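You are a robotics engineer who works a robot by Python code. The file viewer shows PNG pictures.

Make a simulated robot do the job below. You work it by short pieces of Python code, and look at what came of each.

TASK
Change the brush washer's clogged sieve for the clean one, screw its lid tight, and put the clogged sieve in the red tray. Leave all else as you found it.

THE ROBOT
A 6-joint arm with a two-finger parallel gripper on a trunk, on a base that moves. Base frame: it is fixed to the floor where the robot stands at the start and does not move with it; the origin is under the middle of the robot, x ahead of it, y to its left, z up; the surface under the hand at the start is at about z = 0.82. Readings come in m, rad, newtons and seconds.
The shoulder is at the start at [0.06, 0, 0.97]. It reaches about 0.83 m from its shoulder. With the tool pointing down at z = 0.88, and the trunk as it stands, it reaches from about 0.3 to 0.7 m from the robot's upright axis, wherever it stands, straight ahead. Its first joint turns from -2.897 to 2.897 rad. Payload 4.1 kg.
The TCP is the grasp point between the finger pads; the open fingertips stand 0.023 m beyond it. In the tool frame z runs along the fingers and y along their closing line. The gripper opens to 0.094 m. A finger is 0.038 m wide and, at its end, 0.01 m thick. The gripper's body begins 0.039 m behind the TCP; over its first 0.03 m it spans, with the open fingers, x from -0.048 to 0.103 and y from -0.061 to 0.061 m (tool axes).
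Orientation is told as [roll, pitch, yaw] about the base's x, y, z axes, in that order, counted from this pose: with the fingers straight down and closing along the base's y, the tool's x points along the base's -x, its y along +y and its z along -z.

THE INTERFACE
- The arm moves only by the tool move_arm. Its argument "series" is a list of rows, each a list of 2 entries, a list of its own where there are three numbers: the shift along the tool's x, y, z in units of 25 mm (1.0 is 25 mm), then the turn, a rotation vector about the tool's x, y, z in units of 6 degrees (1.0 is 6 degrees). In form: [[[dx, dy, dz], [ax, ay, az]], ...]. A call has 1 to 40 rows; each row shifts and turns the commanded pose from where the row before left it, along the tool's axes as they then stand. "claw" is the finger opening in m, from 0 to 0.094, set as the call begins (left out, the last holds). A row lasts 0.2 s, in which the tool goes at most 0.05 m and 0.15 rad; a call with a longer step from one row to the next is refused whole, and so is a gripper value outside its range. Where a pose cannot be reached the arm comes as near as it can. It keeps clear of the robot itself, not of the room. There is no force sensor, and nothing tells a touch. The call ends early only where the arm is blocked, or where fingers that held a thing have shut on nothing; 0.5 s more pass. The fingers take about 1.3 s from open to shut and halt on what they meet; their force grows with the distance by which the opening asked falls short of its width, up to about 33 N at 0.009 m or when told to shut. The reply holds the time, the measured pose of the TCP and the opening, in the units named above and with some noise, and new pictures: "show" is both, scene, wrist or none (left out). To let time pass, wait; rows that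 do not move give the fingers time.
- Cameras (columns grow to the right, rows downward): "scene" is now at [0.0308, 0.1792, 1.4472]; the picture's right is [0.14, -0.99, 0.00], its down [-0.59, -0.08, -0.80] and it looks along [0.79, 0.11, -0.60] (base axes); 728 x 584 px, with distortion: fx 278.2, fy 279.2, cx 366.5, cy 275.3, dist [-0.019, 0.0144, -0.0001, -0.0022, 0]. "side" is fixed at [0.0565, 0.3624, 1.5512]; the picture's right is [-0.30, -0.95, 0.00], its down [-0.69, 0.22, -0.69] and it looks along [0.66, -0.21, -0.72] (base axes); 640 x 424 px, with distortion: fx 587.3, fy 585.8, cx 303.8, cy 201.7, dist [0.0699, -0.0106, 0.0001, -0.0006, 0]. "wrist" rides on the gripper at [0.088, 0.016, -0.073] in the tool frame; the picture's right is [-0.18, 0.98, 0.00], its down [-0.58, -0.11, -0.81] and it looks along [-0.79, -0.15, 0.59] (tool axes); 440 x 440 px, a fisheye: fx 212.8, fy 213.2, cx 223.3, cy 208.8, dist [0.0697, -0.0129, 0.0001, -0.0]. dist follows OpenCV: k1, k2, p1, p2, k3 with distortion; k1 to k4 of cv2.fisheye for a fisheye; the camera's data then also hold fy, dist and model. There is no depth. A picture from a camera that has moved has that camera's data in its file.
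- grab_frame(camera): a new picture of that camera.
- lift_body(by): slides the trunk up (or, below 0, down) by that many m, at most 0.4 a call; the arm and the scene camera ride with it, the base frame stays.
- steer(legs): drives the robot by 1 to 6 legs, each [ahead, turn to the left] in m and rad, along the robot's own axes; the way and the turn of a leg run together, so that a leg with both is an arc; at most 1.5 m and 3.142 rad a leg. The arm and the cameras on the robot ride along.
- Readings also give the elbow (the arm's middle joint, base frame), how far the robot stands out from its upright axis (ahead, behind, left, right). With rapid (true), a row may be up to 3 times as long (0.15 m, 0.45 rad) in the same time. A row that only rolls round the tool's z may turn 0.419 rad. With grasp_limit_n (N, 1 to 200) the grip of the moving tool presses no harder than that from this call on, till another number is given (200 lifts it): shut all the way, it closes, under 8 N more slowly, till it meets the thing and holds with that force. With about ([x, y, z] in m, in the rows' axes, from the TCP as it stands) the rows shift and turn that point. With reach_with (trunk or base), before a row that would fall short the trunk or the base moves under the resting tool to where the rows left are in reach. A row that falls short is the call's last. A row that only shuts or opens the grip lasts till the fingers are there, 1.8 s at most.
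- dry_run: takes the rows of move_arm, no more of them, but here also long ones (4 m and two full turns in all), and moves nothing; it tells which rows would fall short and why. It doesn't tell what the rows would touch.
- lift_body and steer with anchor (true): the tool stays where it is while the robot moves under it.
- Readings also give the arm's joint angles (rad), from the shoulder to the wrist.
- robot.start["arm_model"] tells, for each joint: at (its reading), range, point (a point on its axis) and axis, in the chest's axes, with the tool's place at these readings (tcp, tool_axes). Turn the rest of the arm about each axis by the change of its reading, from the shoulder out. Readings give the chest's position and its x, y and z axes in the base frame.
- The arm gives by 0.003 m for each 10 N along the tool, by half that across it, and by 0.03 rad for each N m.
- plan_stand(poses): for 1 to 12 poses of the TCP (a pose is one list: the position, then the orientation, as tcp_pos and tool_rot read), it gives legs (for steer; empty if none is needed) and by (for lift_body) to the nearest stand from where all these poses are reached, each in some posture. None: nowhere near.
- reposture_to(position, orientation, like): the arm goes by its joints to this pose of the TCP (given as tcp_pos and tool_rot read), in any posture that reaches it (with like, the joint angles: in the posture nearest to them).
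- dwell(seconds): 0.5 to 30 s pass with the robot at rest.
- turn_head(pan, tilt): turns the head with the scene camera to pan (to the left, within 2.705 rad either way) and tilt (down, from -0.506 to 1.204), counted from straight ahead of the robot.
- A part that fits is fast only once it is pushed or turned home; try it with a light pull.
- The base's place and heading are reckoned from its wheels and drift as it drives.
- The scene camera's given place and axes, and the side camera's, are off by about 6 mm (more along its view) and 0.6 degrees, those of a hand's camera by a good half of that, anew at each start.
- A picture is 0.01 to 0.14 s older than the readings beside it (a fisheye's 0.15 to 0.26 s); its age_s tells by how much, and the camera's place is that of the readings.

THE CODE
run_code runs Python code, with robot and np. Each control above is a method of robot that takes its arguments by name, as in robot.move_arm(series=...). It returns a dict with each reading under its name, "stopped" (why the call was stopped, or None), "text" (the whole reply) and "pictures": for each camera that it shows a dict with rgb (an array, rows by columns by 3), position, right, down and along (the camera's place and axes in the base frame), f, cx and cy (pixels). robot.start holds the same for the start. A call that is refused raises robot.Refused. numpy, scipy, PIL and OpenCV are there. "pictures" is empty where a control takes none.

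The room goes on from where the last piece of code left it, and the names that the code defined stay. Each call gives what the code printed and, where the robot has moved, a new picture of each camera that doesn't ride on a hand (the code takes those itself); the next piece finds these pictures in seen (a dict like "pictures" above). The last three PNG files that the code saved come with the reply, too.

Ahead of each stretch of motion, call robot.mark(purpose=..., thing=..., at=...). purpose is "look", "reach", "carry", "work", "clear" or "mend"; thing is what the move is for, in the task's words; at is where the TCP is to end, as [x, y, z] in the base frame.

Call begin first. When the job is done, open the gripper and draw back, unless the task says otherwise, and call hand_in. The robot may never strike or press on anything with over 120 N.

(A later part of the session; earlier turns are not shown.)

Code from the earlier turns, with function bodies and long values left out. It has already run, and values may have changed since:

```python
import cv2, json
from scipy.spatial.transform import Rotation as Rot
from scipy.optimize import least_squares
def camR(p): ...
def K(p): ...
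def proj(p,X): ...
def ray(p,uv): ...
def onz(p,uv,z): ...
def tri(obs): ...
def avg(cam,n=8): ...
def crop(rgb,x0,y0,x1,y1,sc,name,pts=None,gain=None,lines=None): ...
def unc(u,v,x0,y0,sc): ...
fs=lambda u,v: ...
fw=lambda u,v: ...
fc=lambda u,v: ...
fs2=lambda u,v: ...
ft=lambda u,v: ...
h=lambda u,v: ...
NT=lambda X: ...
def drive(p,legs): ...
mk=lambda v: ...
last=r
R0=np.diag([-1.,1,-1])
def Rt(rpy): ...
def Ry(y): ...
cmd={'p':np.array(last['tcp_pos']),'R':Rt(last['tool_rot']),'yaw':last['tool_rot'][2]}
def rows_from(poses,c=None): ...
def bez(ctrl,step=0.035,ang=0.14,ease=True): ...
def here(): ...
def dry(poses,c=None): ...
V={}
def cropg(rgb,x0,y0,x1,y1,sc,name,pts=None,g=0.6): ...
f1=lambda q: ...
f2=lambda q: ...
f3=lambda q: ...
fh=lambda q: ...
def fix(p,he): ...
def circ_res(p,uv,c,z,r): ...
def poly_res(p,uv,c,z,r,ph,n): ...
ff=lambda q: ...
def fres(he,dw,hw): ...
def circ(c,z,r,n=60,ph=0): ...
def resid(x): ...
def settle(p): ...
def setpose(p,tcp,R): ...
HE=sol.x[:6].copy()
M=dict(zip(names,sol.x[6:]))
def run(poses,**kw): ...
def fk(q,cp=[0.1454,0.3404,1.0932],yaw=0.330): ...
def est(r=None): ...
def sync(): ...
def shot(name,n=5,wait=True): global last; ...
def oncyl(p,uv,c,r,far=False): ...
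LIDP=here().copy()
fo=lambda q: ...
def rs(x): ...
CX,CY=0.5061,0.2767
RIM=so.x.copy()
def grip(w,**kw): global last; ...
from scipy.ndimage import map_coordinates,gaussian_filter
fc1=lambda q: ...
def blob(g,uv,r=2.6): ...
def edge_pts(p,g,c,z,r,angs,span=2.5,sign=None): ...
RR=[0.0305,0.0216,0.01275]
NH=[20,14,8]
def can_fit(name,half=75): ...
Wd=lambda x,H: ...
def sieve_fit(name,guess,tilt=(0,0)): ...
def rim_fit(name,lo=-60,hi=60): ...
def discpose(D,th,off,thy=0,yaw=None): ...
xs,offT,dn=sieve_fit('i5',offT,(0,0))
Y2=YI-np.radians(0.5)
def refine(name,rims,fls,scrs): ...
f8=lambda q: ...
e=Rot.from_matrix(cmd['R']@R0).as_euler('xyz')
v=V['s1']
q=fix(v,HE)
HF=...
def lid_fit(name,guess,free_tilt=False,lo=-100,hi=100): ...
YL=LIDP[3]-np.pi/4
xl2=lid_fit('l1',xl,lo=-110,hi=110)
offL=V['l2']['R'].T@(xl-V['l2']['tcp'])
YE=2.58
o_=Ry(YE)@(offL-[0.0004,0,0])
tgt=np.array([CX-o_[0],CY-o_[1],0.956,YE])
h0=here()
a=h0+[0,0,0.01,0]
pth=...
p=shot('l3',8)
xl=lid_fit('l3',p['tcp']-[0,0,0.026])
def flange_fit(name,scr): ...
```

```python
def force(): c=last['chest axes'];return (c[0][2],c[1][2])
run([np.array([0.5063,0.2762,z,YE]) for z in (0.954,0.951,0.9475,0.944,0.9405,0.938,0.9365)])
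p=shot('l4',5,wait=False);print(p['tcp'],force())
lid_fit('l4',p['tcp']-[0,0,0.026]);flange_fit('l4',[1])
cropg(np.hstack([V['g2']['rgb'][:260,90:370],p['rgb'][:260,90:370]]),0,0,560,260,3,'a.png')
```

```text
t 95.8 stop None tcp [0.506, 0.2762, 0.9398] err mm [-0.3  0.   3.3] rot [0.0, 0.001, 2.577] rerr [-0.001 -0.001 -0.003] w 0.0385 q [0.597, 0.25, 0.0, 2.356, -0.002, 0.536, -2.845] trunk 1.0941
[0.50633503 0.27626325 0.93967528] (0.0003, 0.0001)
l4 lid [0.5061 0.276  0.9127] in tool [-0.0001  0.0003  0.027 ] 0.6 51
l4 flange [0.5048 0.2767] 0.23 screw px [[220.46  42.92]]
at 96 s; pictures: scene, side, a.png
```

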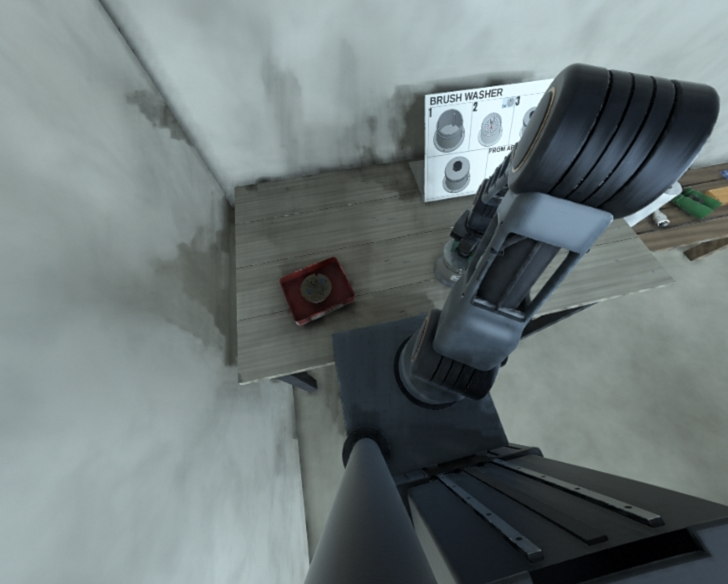

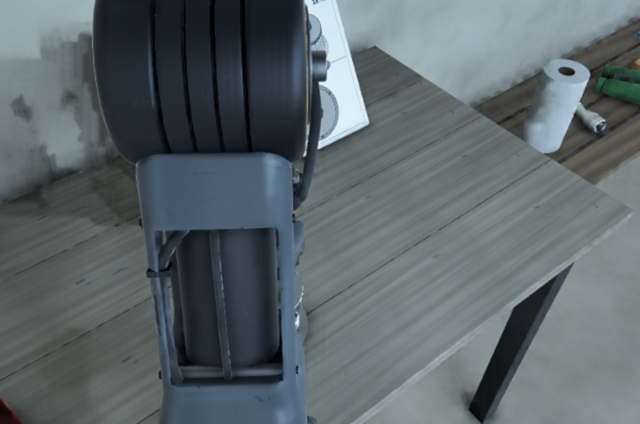

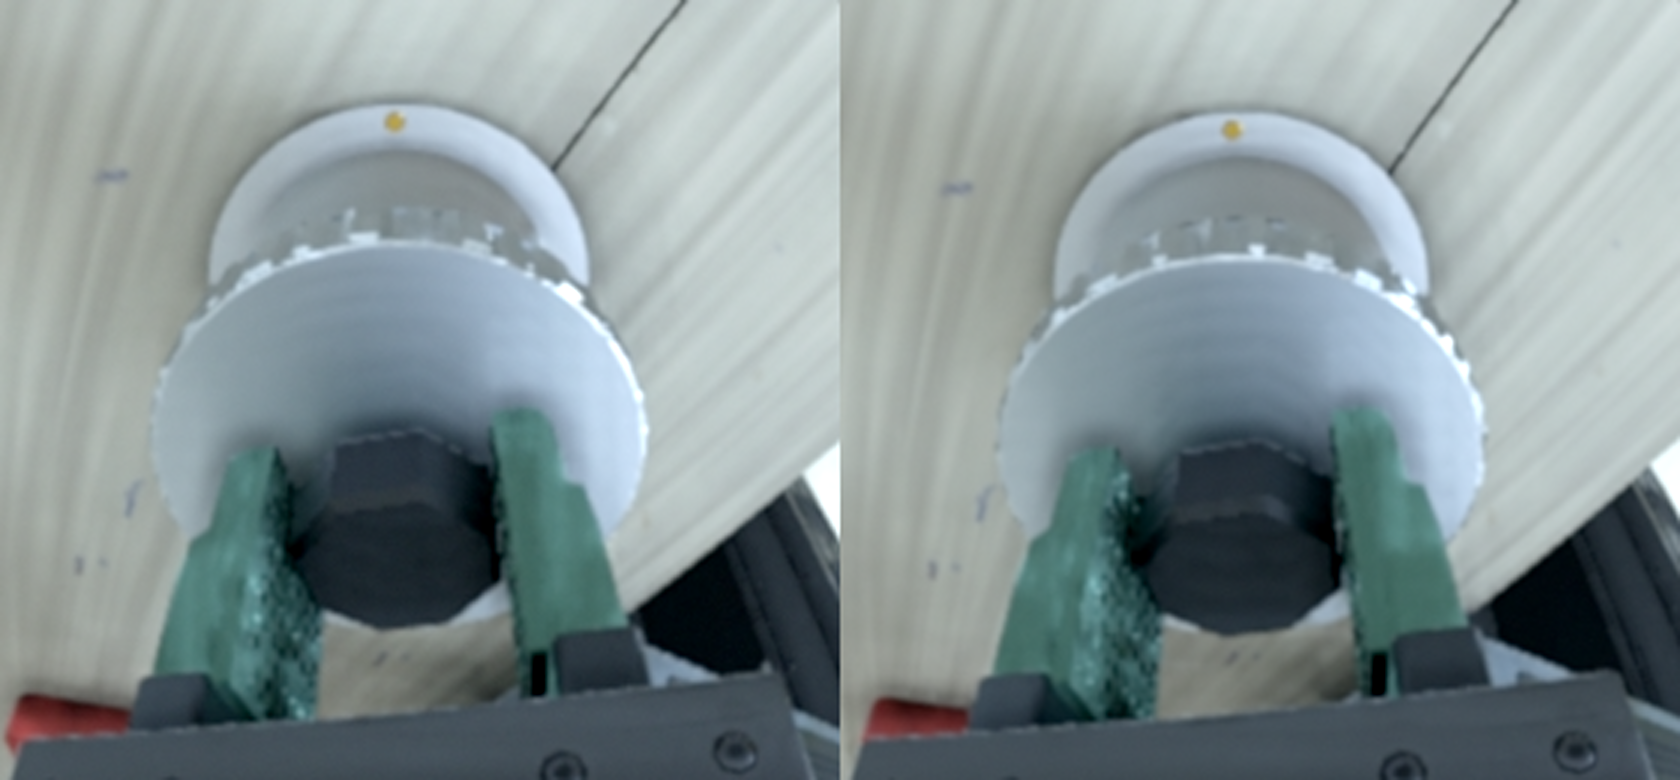

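```python
def yerr(): return Rot.from_matrix(est()[1]@cmd['R'].T).as_rotvec()[2]
robot.mark(purpose="work",thing="brush washer's lid",at=[CX,CY,0.9345])
run(bez([here(),[0.5062,0.2765,0.9348,YE-4.6]],ang=0.26));print(force(),yerr(),est()[0])
if abs(yerr())<0.012 and not last['stopped'] and last['gripper_width']<0.0392:
    run(bez([here(),[0.5062,0.2765,0.9345,YE-5.72]],ang=0.2));print(force(),yerr(),est()[0])
p=shot('l5',5,wait=False)
cropg(np.hstack([V['g0']['rgb'][:260,90:370],p['rgb'][:260,90:370]]),0,0,560,260,3,'a.png')
```

```text
t 100.1 stop None tcp [0.5061, 0.278, 0.9364] err mm [-0.1  1.5  1.6] rot [0.0, 0.004, -2.013] rerr [ 0.004 -0.002  0.007] w 0.0385 q [0.599, 0.255, 0.0, 2.36, 0.009, 0.527, 1.737] trunk 1.0939
(-0.0001, -0.0005) 0.006636908425512376 [0.50595963 0.27746261 0.93668514]
t 101.9 stop None tcp [0.5067, 0.2768, 0.9361] err mm [0.5 0.3 1.6] rot [0.001, 0.003, -3.136] rerr [-0.001 -0.003  0.004] w 0.0385 q [0.597, 0.257, 0.0, 2.36, 0.003, 0.522, 2.866] trunk 1.094
(0.0001, -0.0001) 0.004226946465540352 [0.50654485 0.27683266 0.93627008]
at 102 s; pictures: scene, side, a.png
```

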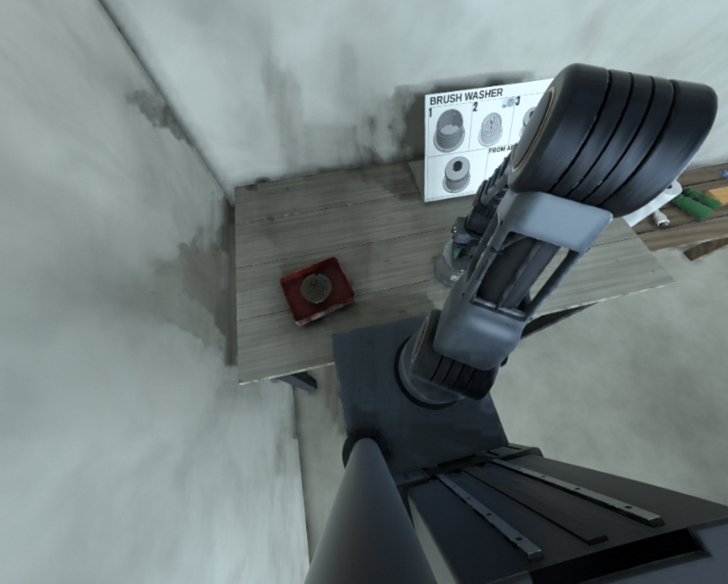

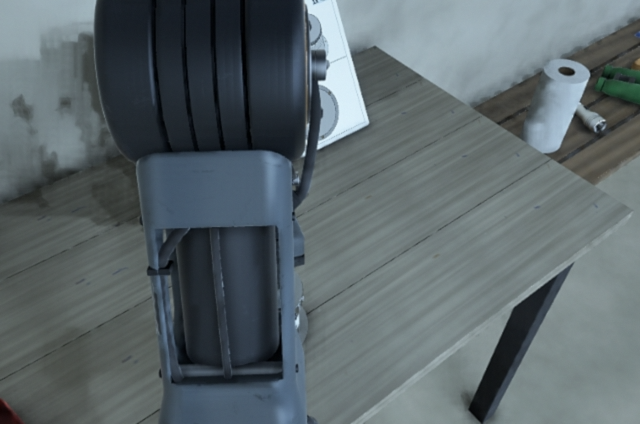

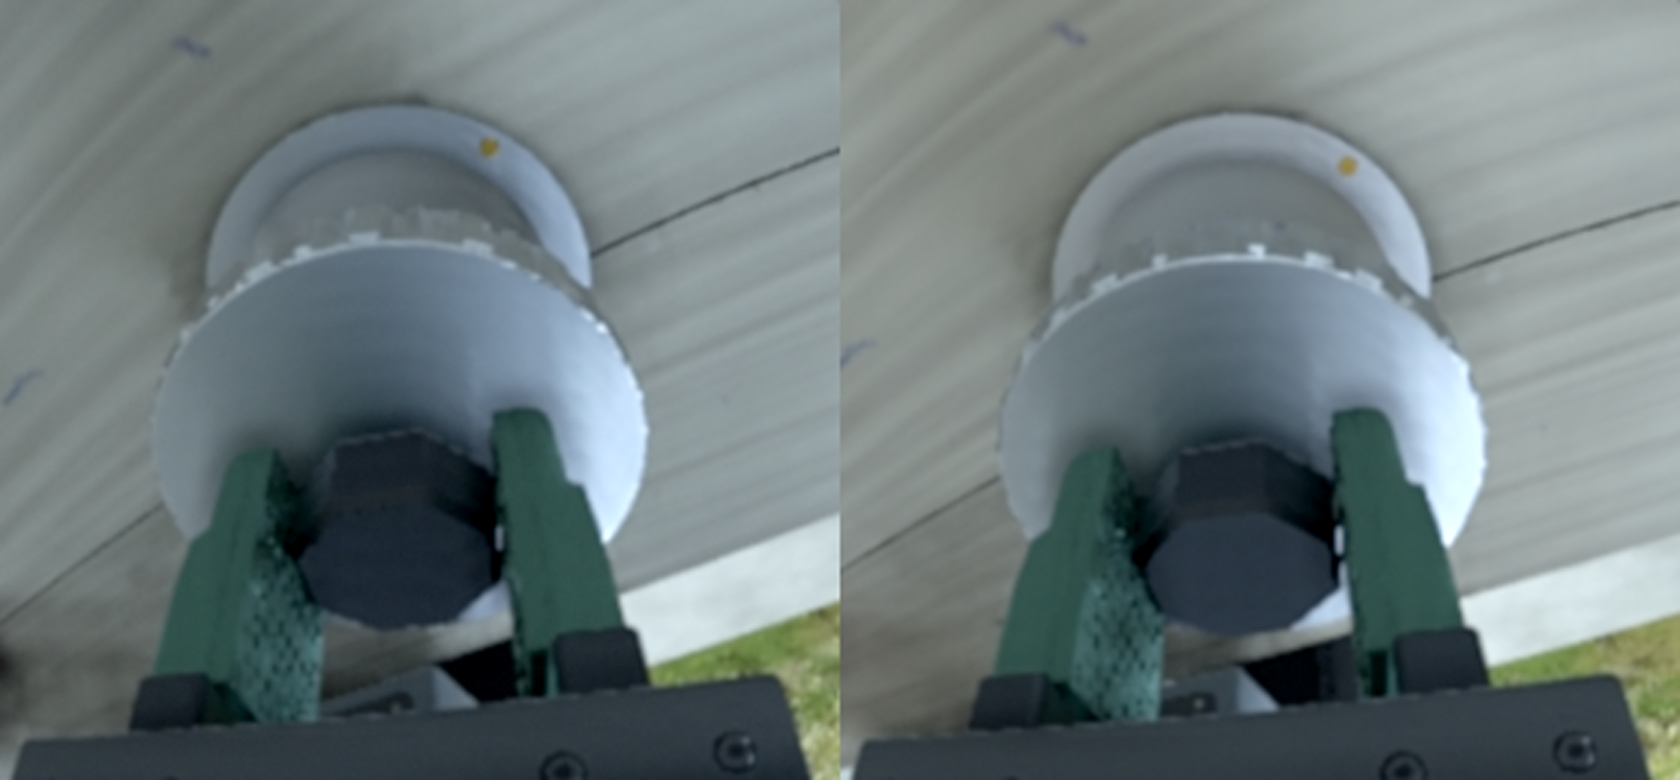

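```python
robot.mark(purpose="reach",thing="brush washer's lid",at=[CX,CY,0.936])
grip(0.054)
ya=cmd['yaw']+0.004+np.radians(270)
run(bez([here(),[0.5060,0.2765,0.9358,ya]],ang=0.38))
grip(0.0)
shot('l6',3,wait=False)
robot.mark(purpose="work",thing="brush washer's lid",at=[CX,CY,0.9335])
for turned in (1.8,2.4,2.9,3.4,3.9,4.4,4.75):
    run(bez([here(),[0.5060,0.2765,0.9353-turned*0.0005,ya-turned]],ang=0.2));print(turned,force(),round(yerr(),4),est()[0].round(4))
    if abs(yerr())>0.014 or last['stopped'] or last['gripper_width']>0.0392: break
p=shot('l7',5,wait=False)
cropg(np.hstack([V['l6']['rgb'][:260,90:370],p['rgb'][:260,90:370]]),0,0,560,260,3,'a.png')
```

```text
grip None 0.0535 [0.5053, 0.2764, 0.9333] [0.001, 0.003, -3.136] [0.599, 0.26, 0.0, 2.363, 0.003, 0.515, 2.866] [0.1463, 0.3417, 1.0939]
t 105.9 stop None tcp [0.5066, 0.2775, 0.9355] err mm [ 0.6  1.  -0.3] rot [-0.001, -0.003, 1.578] rerr [ 0.003 -0.001  0.002] w 0.0535 q [0.597, 0.257, 0.0, 2.36, 0.003, 0.524, -1.85] trunk 1.0939
grip None 0.0385 [0.5062, 0.2772, 0.9355] [0.001, -0.003, 1.578] [0.597, 0.257, 0.0, 2.36, 0.002, 0.527, -1.85] [0.146, 0.3417, 1.0939]
t 109.7 stop None tcp [0.5062, 0.2764, 0.9349] err mm [ 0.2 -0.1  0.5] rot [0.0, 0.001, -0.216] rerr [0.    0.001 0.008] w 0.0385 q [0.599, 0.26, 0.0, 2.358, 0.0, 0.524, -0.051] trunk 1.094
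1.8 (0.0003, -0.0004) 0.0066 [0.5062 0.2762 0.9354]
t 110.9 stop None tcp [0.5062, 0.2763, 0.9346] err mm [ 0.2 -0.2  0.5] rot [0.0, 0.003, -0.817] rerr [0.002 0.002 0.007] w 0.0385 q [0.599, 0.262, 0.0, 2.356, 0.002, 0.525, 0.548] trunk 1.0939
2.4 (0.0003, -0.0004) 0.0058 [0.5064 0.2762 0.9351]
t 112.1 stop None tcp [0.5068, 0.2757, 0.9347] err mm [ 0.8 -0.8  0.8] rot [-0.001, -0.001, -1.321] rerr [-0.001  0.001  0.003] w 0.0385 q [0.597, 0.262, 0.0, 2.358, -0.002, 0.522, 1.056] trunk 1.094
2.9 (0.0004, -0.0003) 0.0025 [0.5066 0.2761 0.935 ]
t 113.2 stop None tcp [0.5068, 0.2757, 0.9345] err mm [ 0.8 -0.8  0.9] rot [-0.001, 0.0, -1.817] rerr [0.    0.001 0.007] w 0.0385 q [0.597, 0.264, 0.0, 2.358, 0.0, 0.522, 1.552] trunk 1.0939
3.4 (0.0004, -0.0001) 0.0056 [0.5065 0.2762 0.9345]
t 114.3 stop None tcp [0.5071, 0.276, 0.9342] err mm [ 1.1 -0.5  0.9] rot [-0.002, -0.002, -2.298] rerr [-0.     0.003  0.026] w 0.0383 q [0.597, 0.265, 0.0, 2.356, 0.0, 0.524, 2.03] trunk 1.094
3.9 (0.0, -0.0003) 0.0261 [0.5068 0.2763 0.9345]
at 114 s; pictures: scene, side, a.png
```

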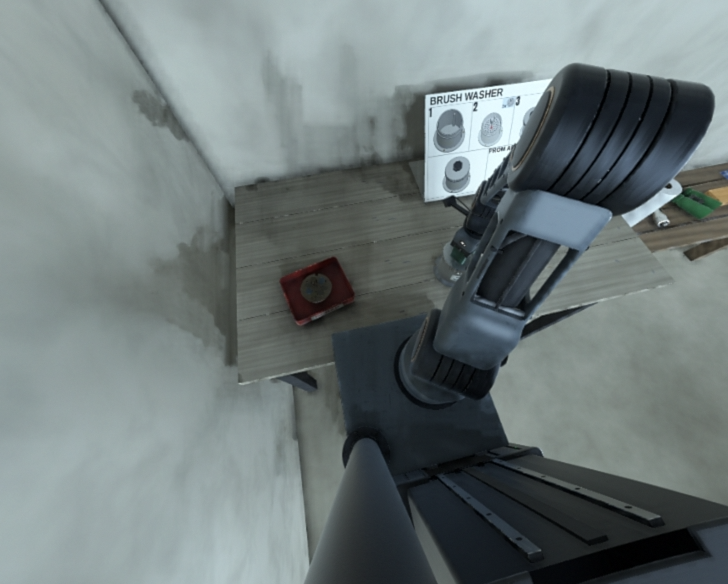

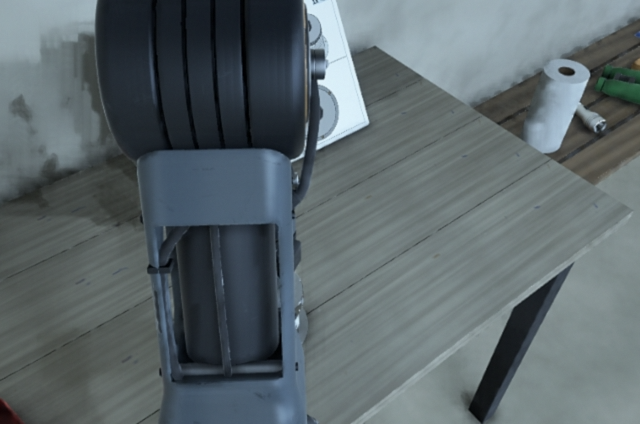

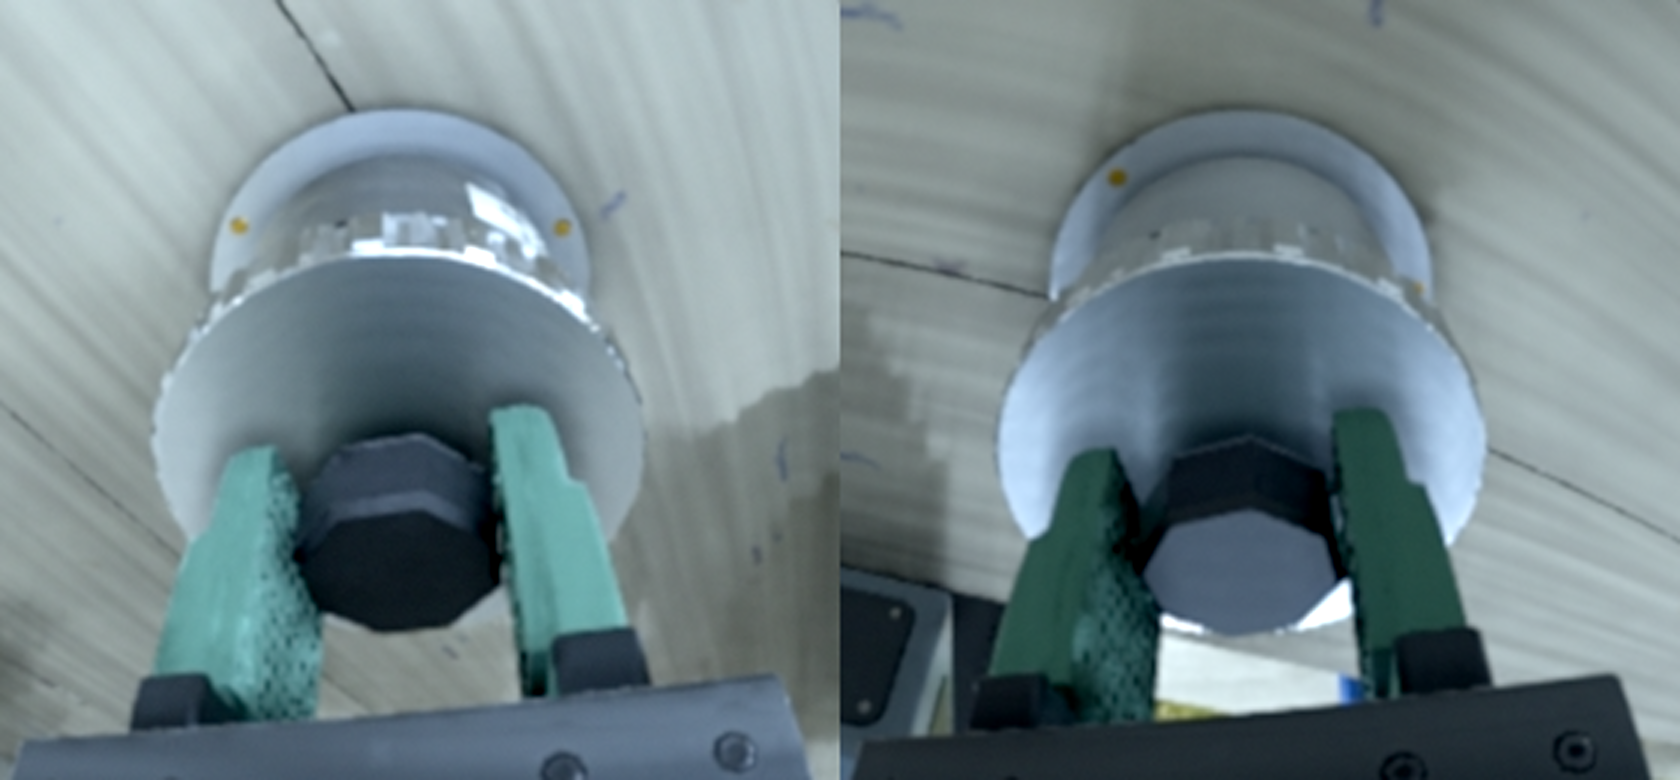

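```python
shot('l7',6)
h0=here();run([h0-[0,0,0,0.07],h0-[0,0,0,0.14],h0-[0,0,0,0.2]]);print(yerr(),force())
shot('l8',6)
def unwarp(name,z,half=0.03,n=480):
    v=V[name];p=fix(v,HE);s_=np.linspace(-half,half,n);X,Y=np.meshgrid(s_,-s_)
    uv=proj(p,np.c_[CX+X.ravel(),CY+Y.ravel(),np.full(X.size,z)]).astype(np.float32)
    return cv2.remap(v['rgb'].astype(np.float32),uv[:,0].reshape(n,n),uv[:,1].reshape(n,n),cv2.INTER_CUBIC)
def ringprof(name):
    p=fix(V[name],HE);a=np.radians(np.arange(-10,85,0.25));return np.mean([map_coordinates(V[name]['rgb'].mean(2),proj(p,np.c_[CX+r_*np.cos(a),CY+r_*np.sin(a),np.full(len(a),0.907)]).T[::-1],order=1) for r_ in(0.0505,0.0512,0.052)],0)
from scipy.ndimage import gaussian_filter1d
a_,b_=[x-gaussian_filter1d(x,20) for x in (ringprof('l7'),ringprof('l8'))];cc=np.correlate(b_,a_,'full');print('lid turned by deg',(cc.argmax()-len(a_)+1)*0.25,cc.max()/np.sqrt((a_@a_)*(b_@b_)))
cropg(np.vstack([np.hstack([unwarp('l7',0.928),unwarp('l8',0.928)]),np.hstack([unwarp('l7',0.907,0.06),unwarp('l8',0.907,0.06)])]),0,0,960,960,1,'a.png')
```

```text
t 115.6 stop None tcp [0.5068, 0.2774, 0.9342] err mm [0.8 0.9 0.9] rot [-0.003, -0.004, -2.501] rerr [0.    0.005 0.023] w 0.0385 q [0.595, 0.267, 0.0, 2.354, 0.0, 0.525, 2.234] trunk 1.0939
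0.023635138275851585 (0.0002, -0.0002)
lid turned by deg 0.5 0.9042272972768423
code12:3: RuntimeWarning: invalid value encountered in power
  crop(255*(np.asarray(rgb,float)/255)**g,x0,y0,x1,y1,sc,name,pts=pts,gain=1)
code2:43: RuntimeWarning: invalid value encountered in cast
  im=np.ascontiguousarray(np.clip(im,0,255).astype(np.uint8))
at 116 s; pictures: scene, side, a.png
```

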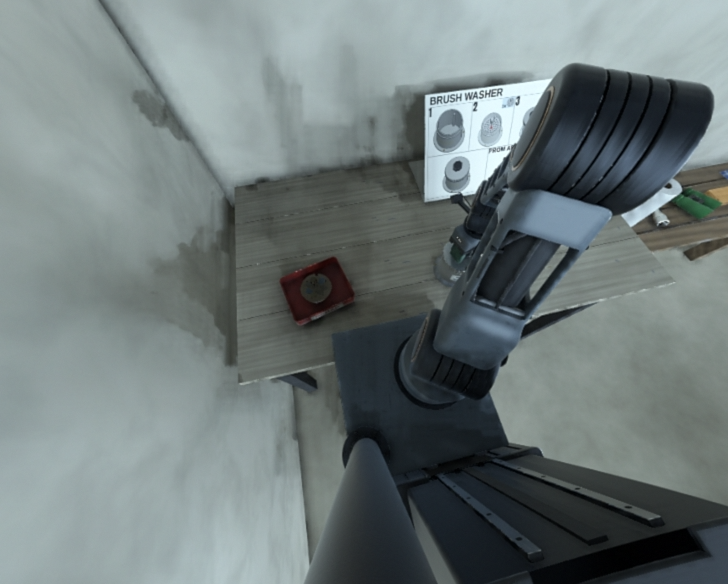

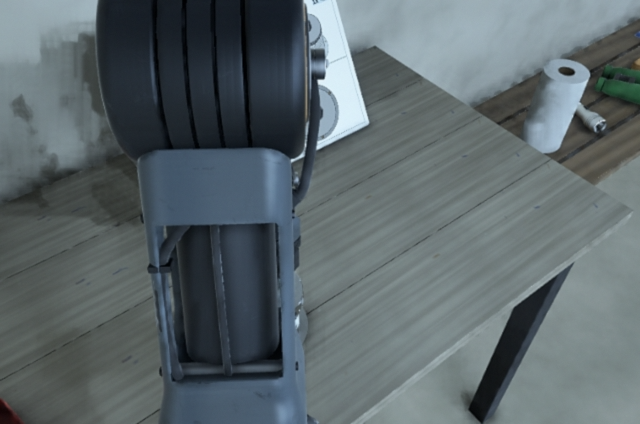

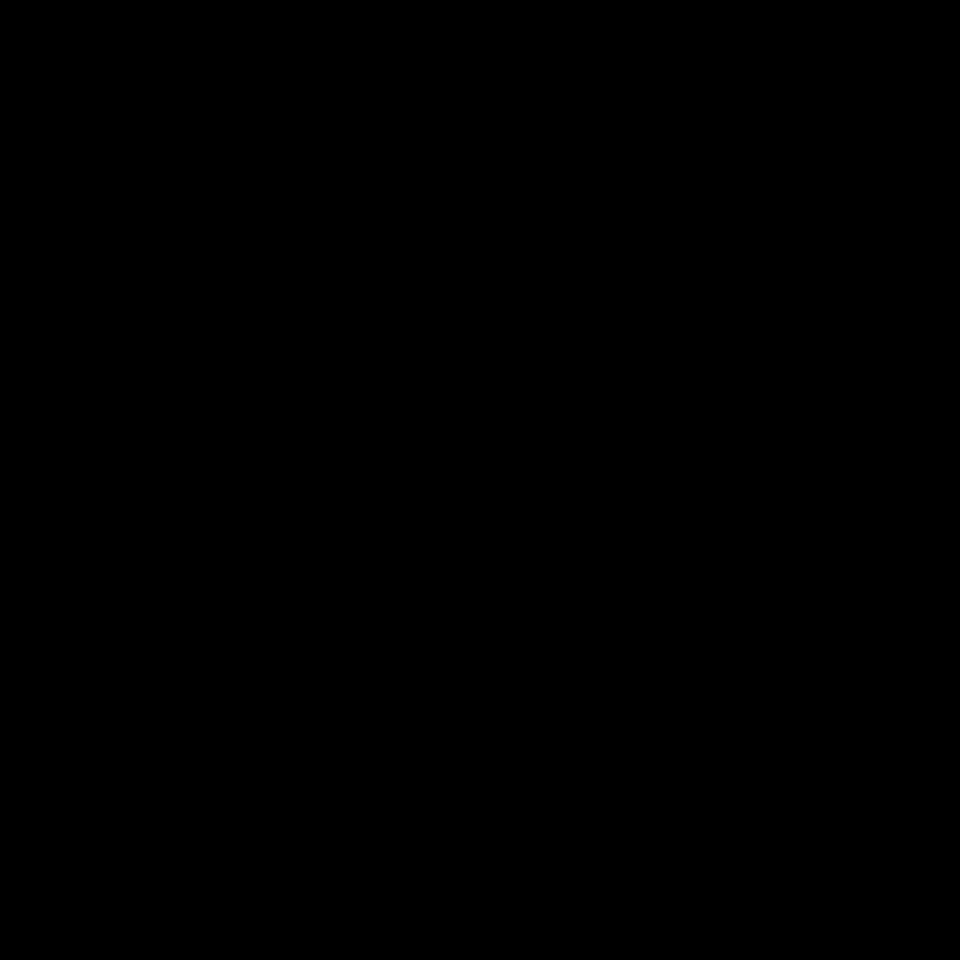

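```python
robot.mark(purpose="clear",thing="brush washer's lid",at=[0.500,0.280,1.06])
grip(0.06)
h0=here();run(bez([h0,h0+[0,0,0.07,0],[0.500,0.280,1.06,h0[3]]],step=0.028))
p=shot('end',5);C4=avg('scene',8)
cropg(np.clip(np.hstack([unwarp('l7',0.928),unwarp('l8',0.928),unwarp('end',0.928)]),0,255),0,0,1440,480,1,'a.png')
cropg(p['rgb'],0,0,440,300,3,'b.png',g=0.8,pts=proj(fix(p,HE),np.r_[circ([CX,CY],M['zl'],M['rl']),circ([CX,CY],M['zt']+.004,M['rs'],3,RIM[4])]))
cropg(C4['rgb'],260,70,580,340,4,'c.png',g=0.8)
```

```text
grip None 0.0604 [0.5059, 0.2757, 0.9344] [0.0, 0.006, -2.519] [0.6, 0.264, 0.0, 2.36, 0.007, 0.517, 2.241] [0.1463, 0.3418, 1.0939]
t 118.6 stop None tcp [0.5009, 0.2797, 1.0611] err mm [ 0.9 -0.3  1.1] rot [0.0, 0.006, -2.519] rerr [ 0.003 -0.005  0.005] w 0.0604 q [0.595, -0.068, 0.0, 2.271, 0.003, 0.935, 2.251] trunk 1.0939
at 119 s; pictures: scene, side, a.png, b.png, c.png
```

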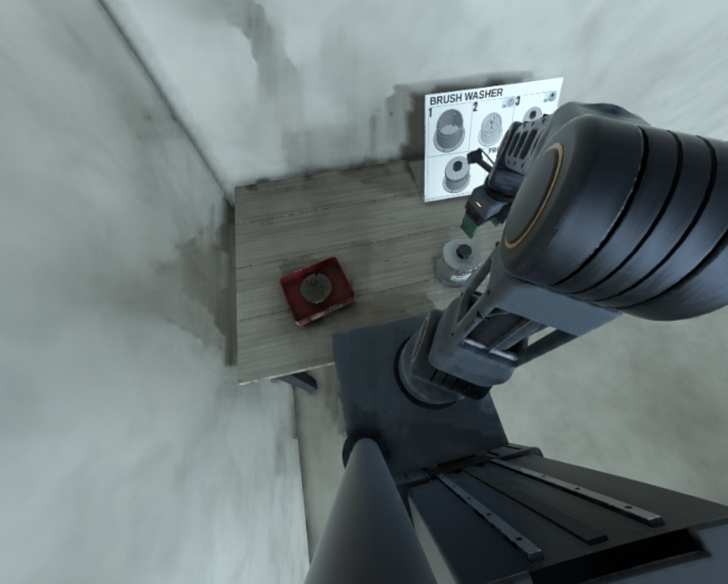

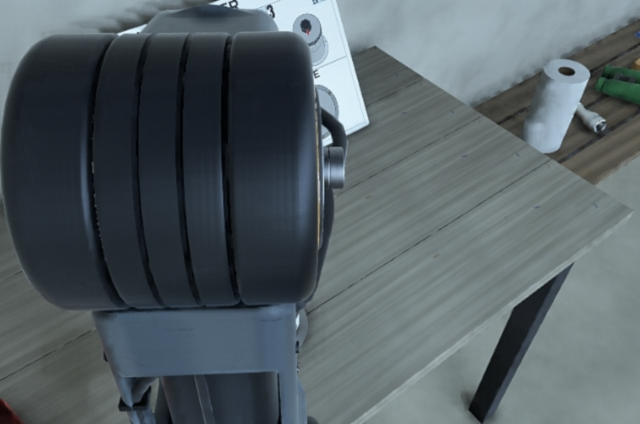

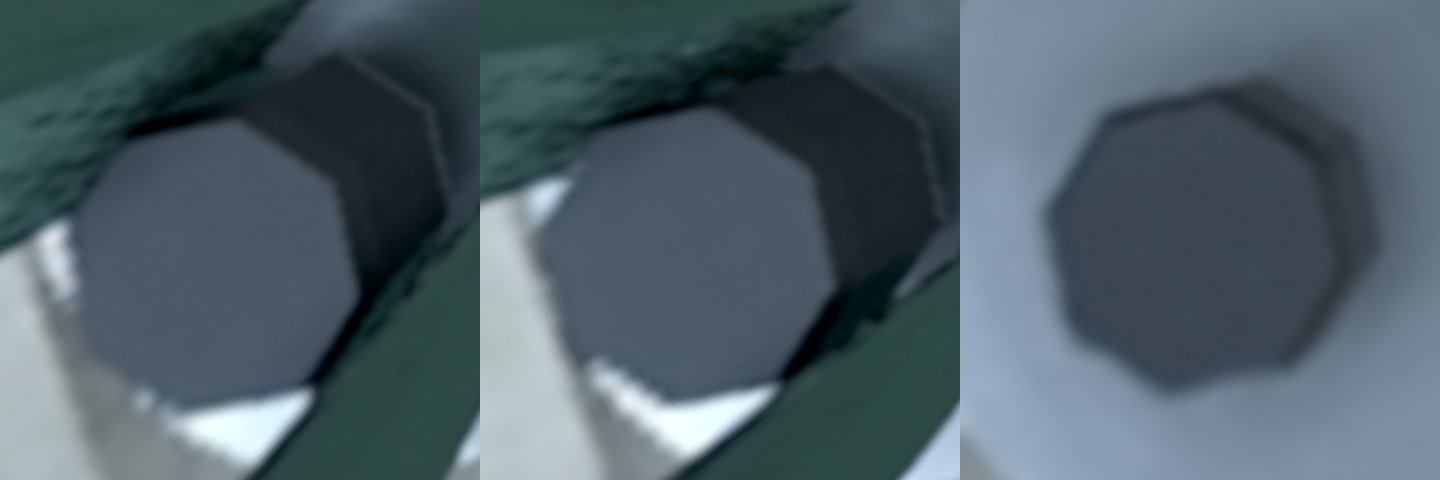

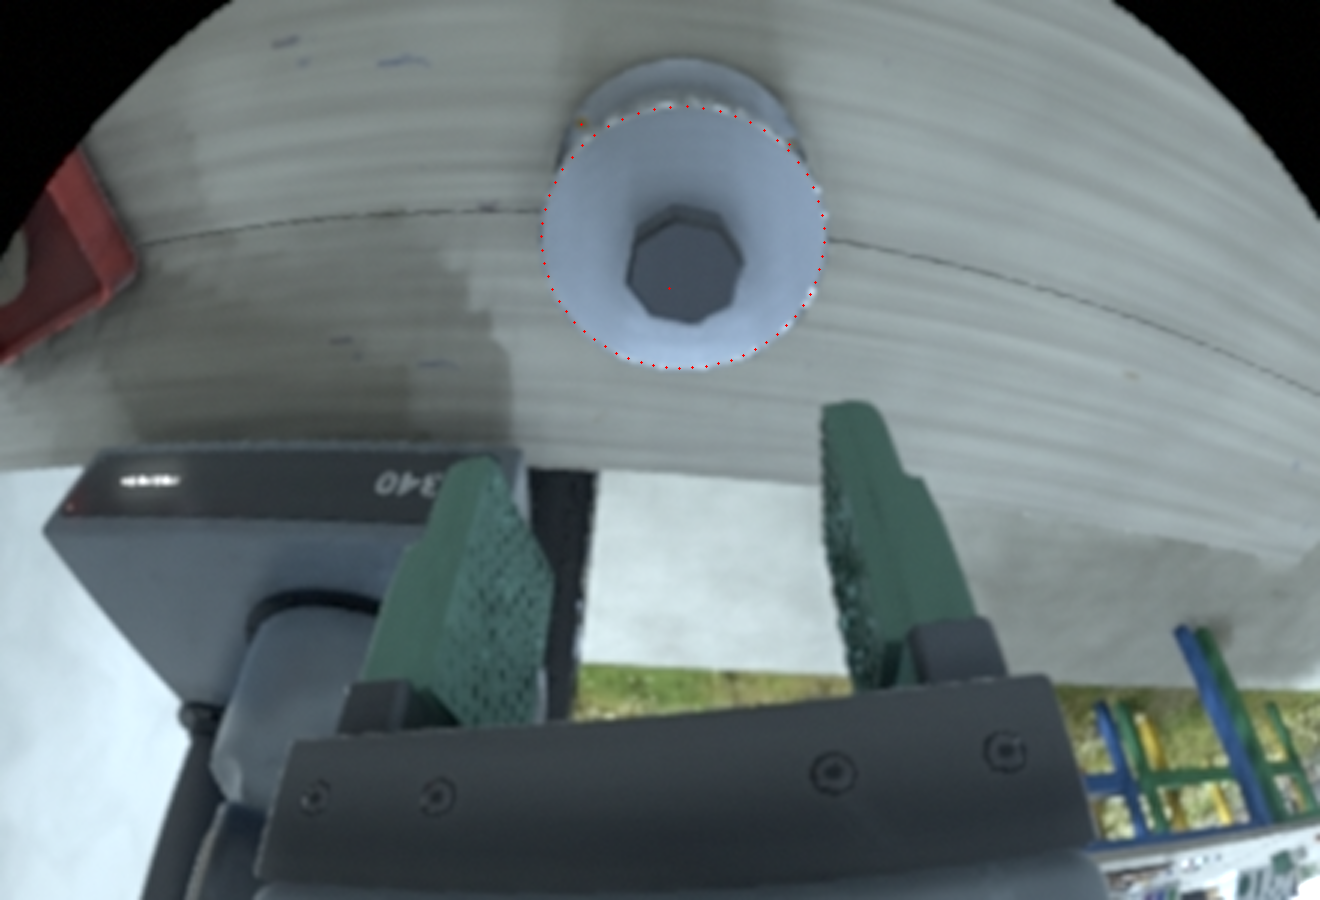

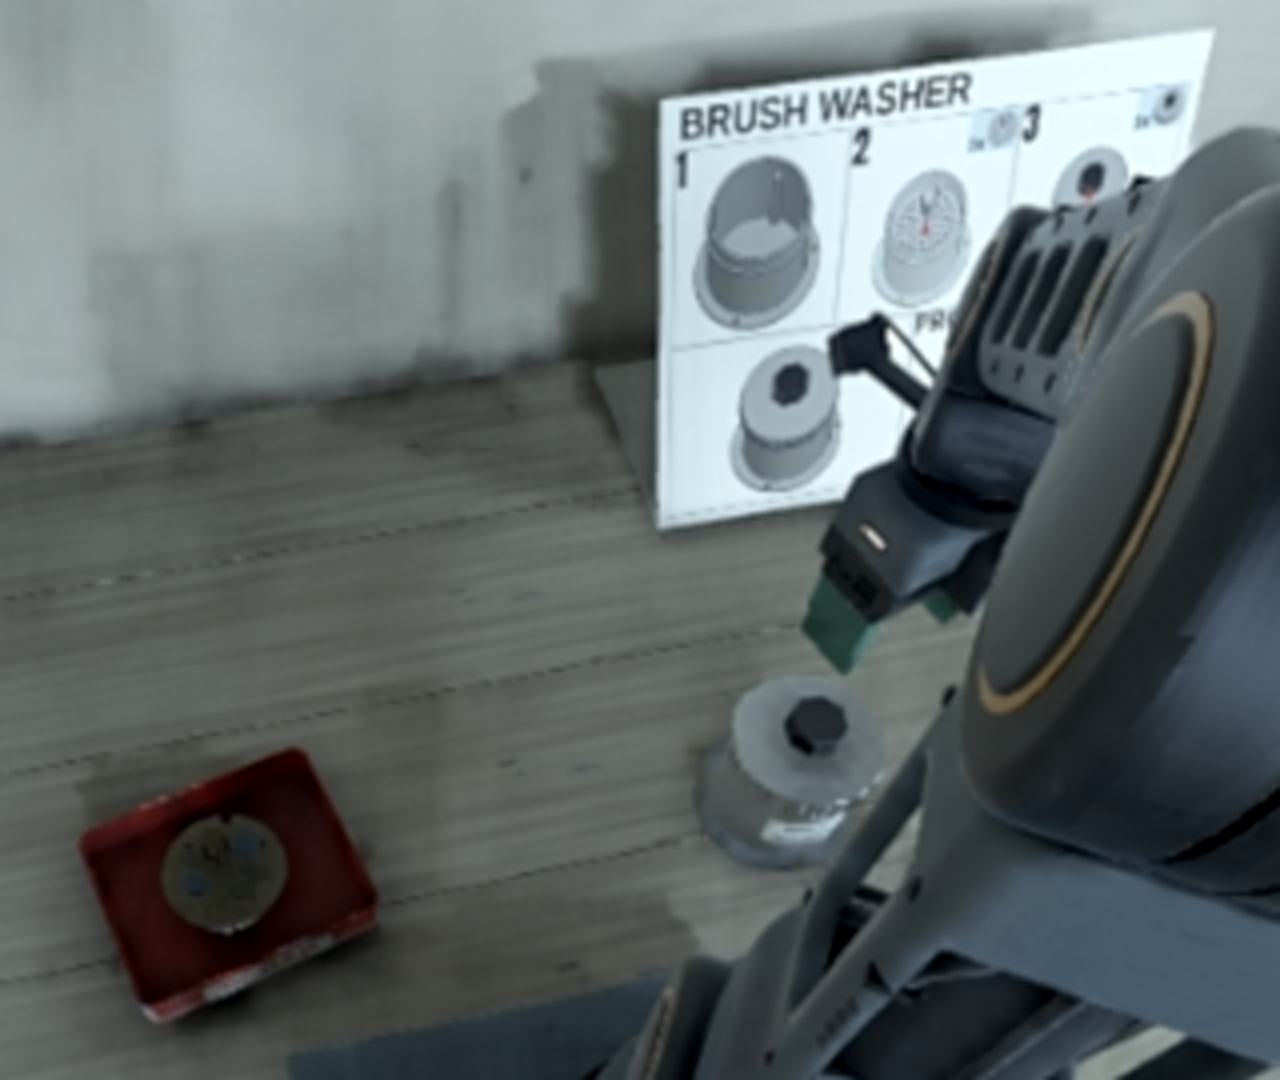

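Request:
hand_in()

```text
Handed in.
```

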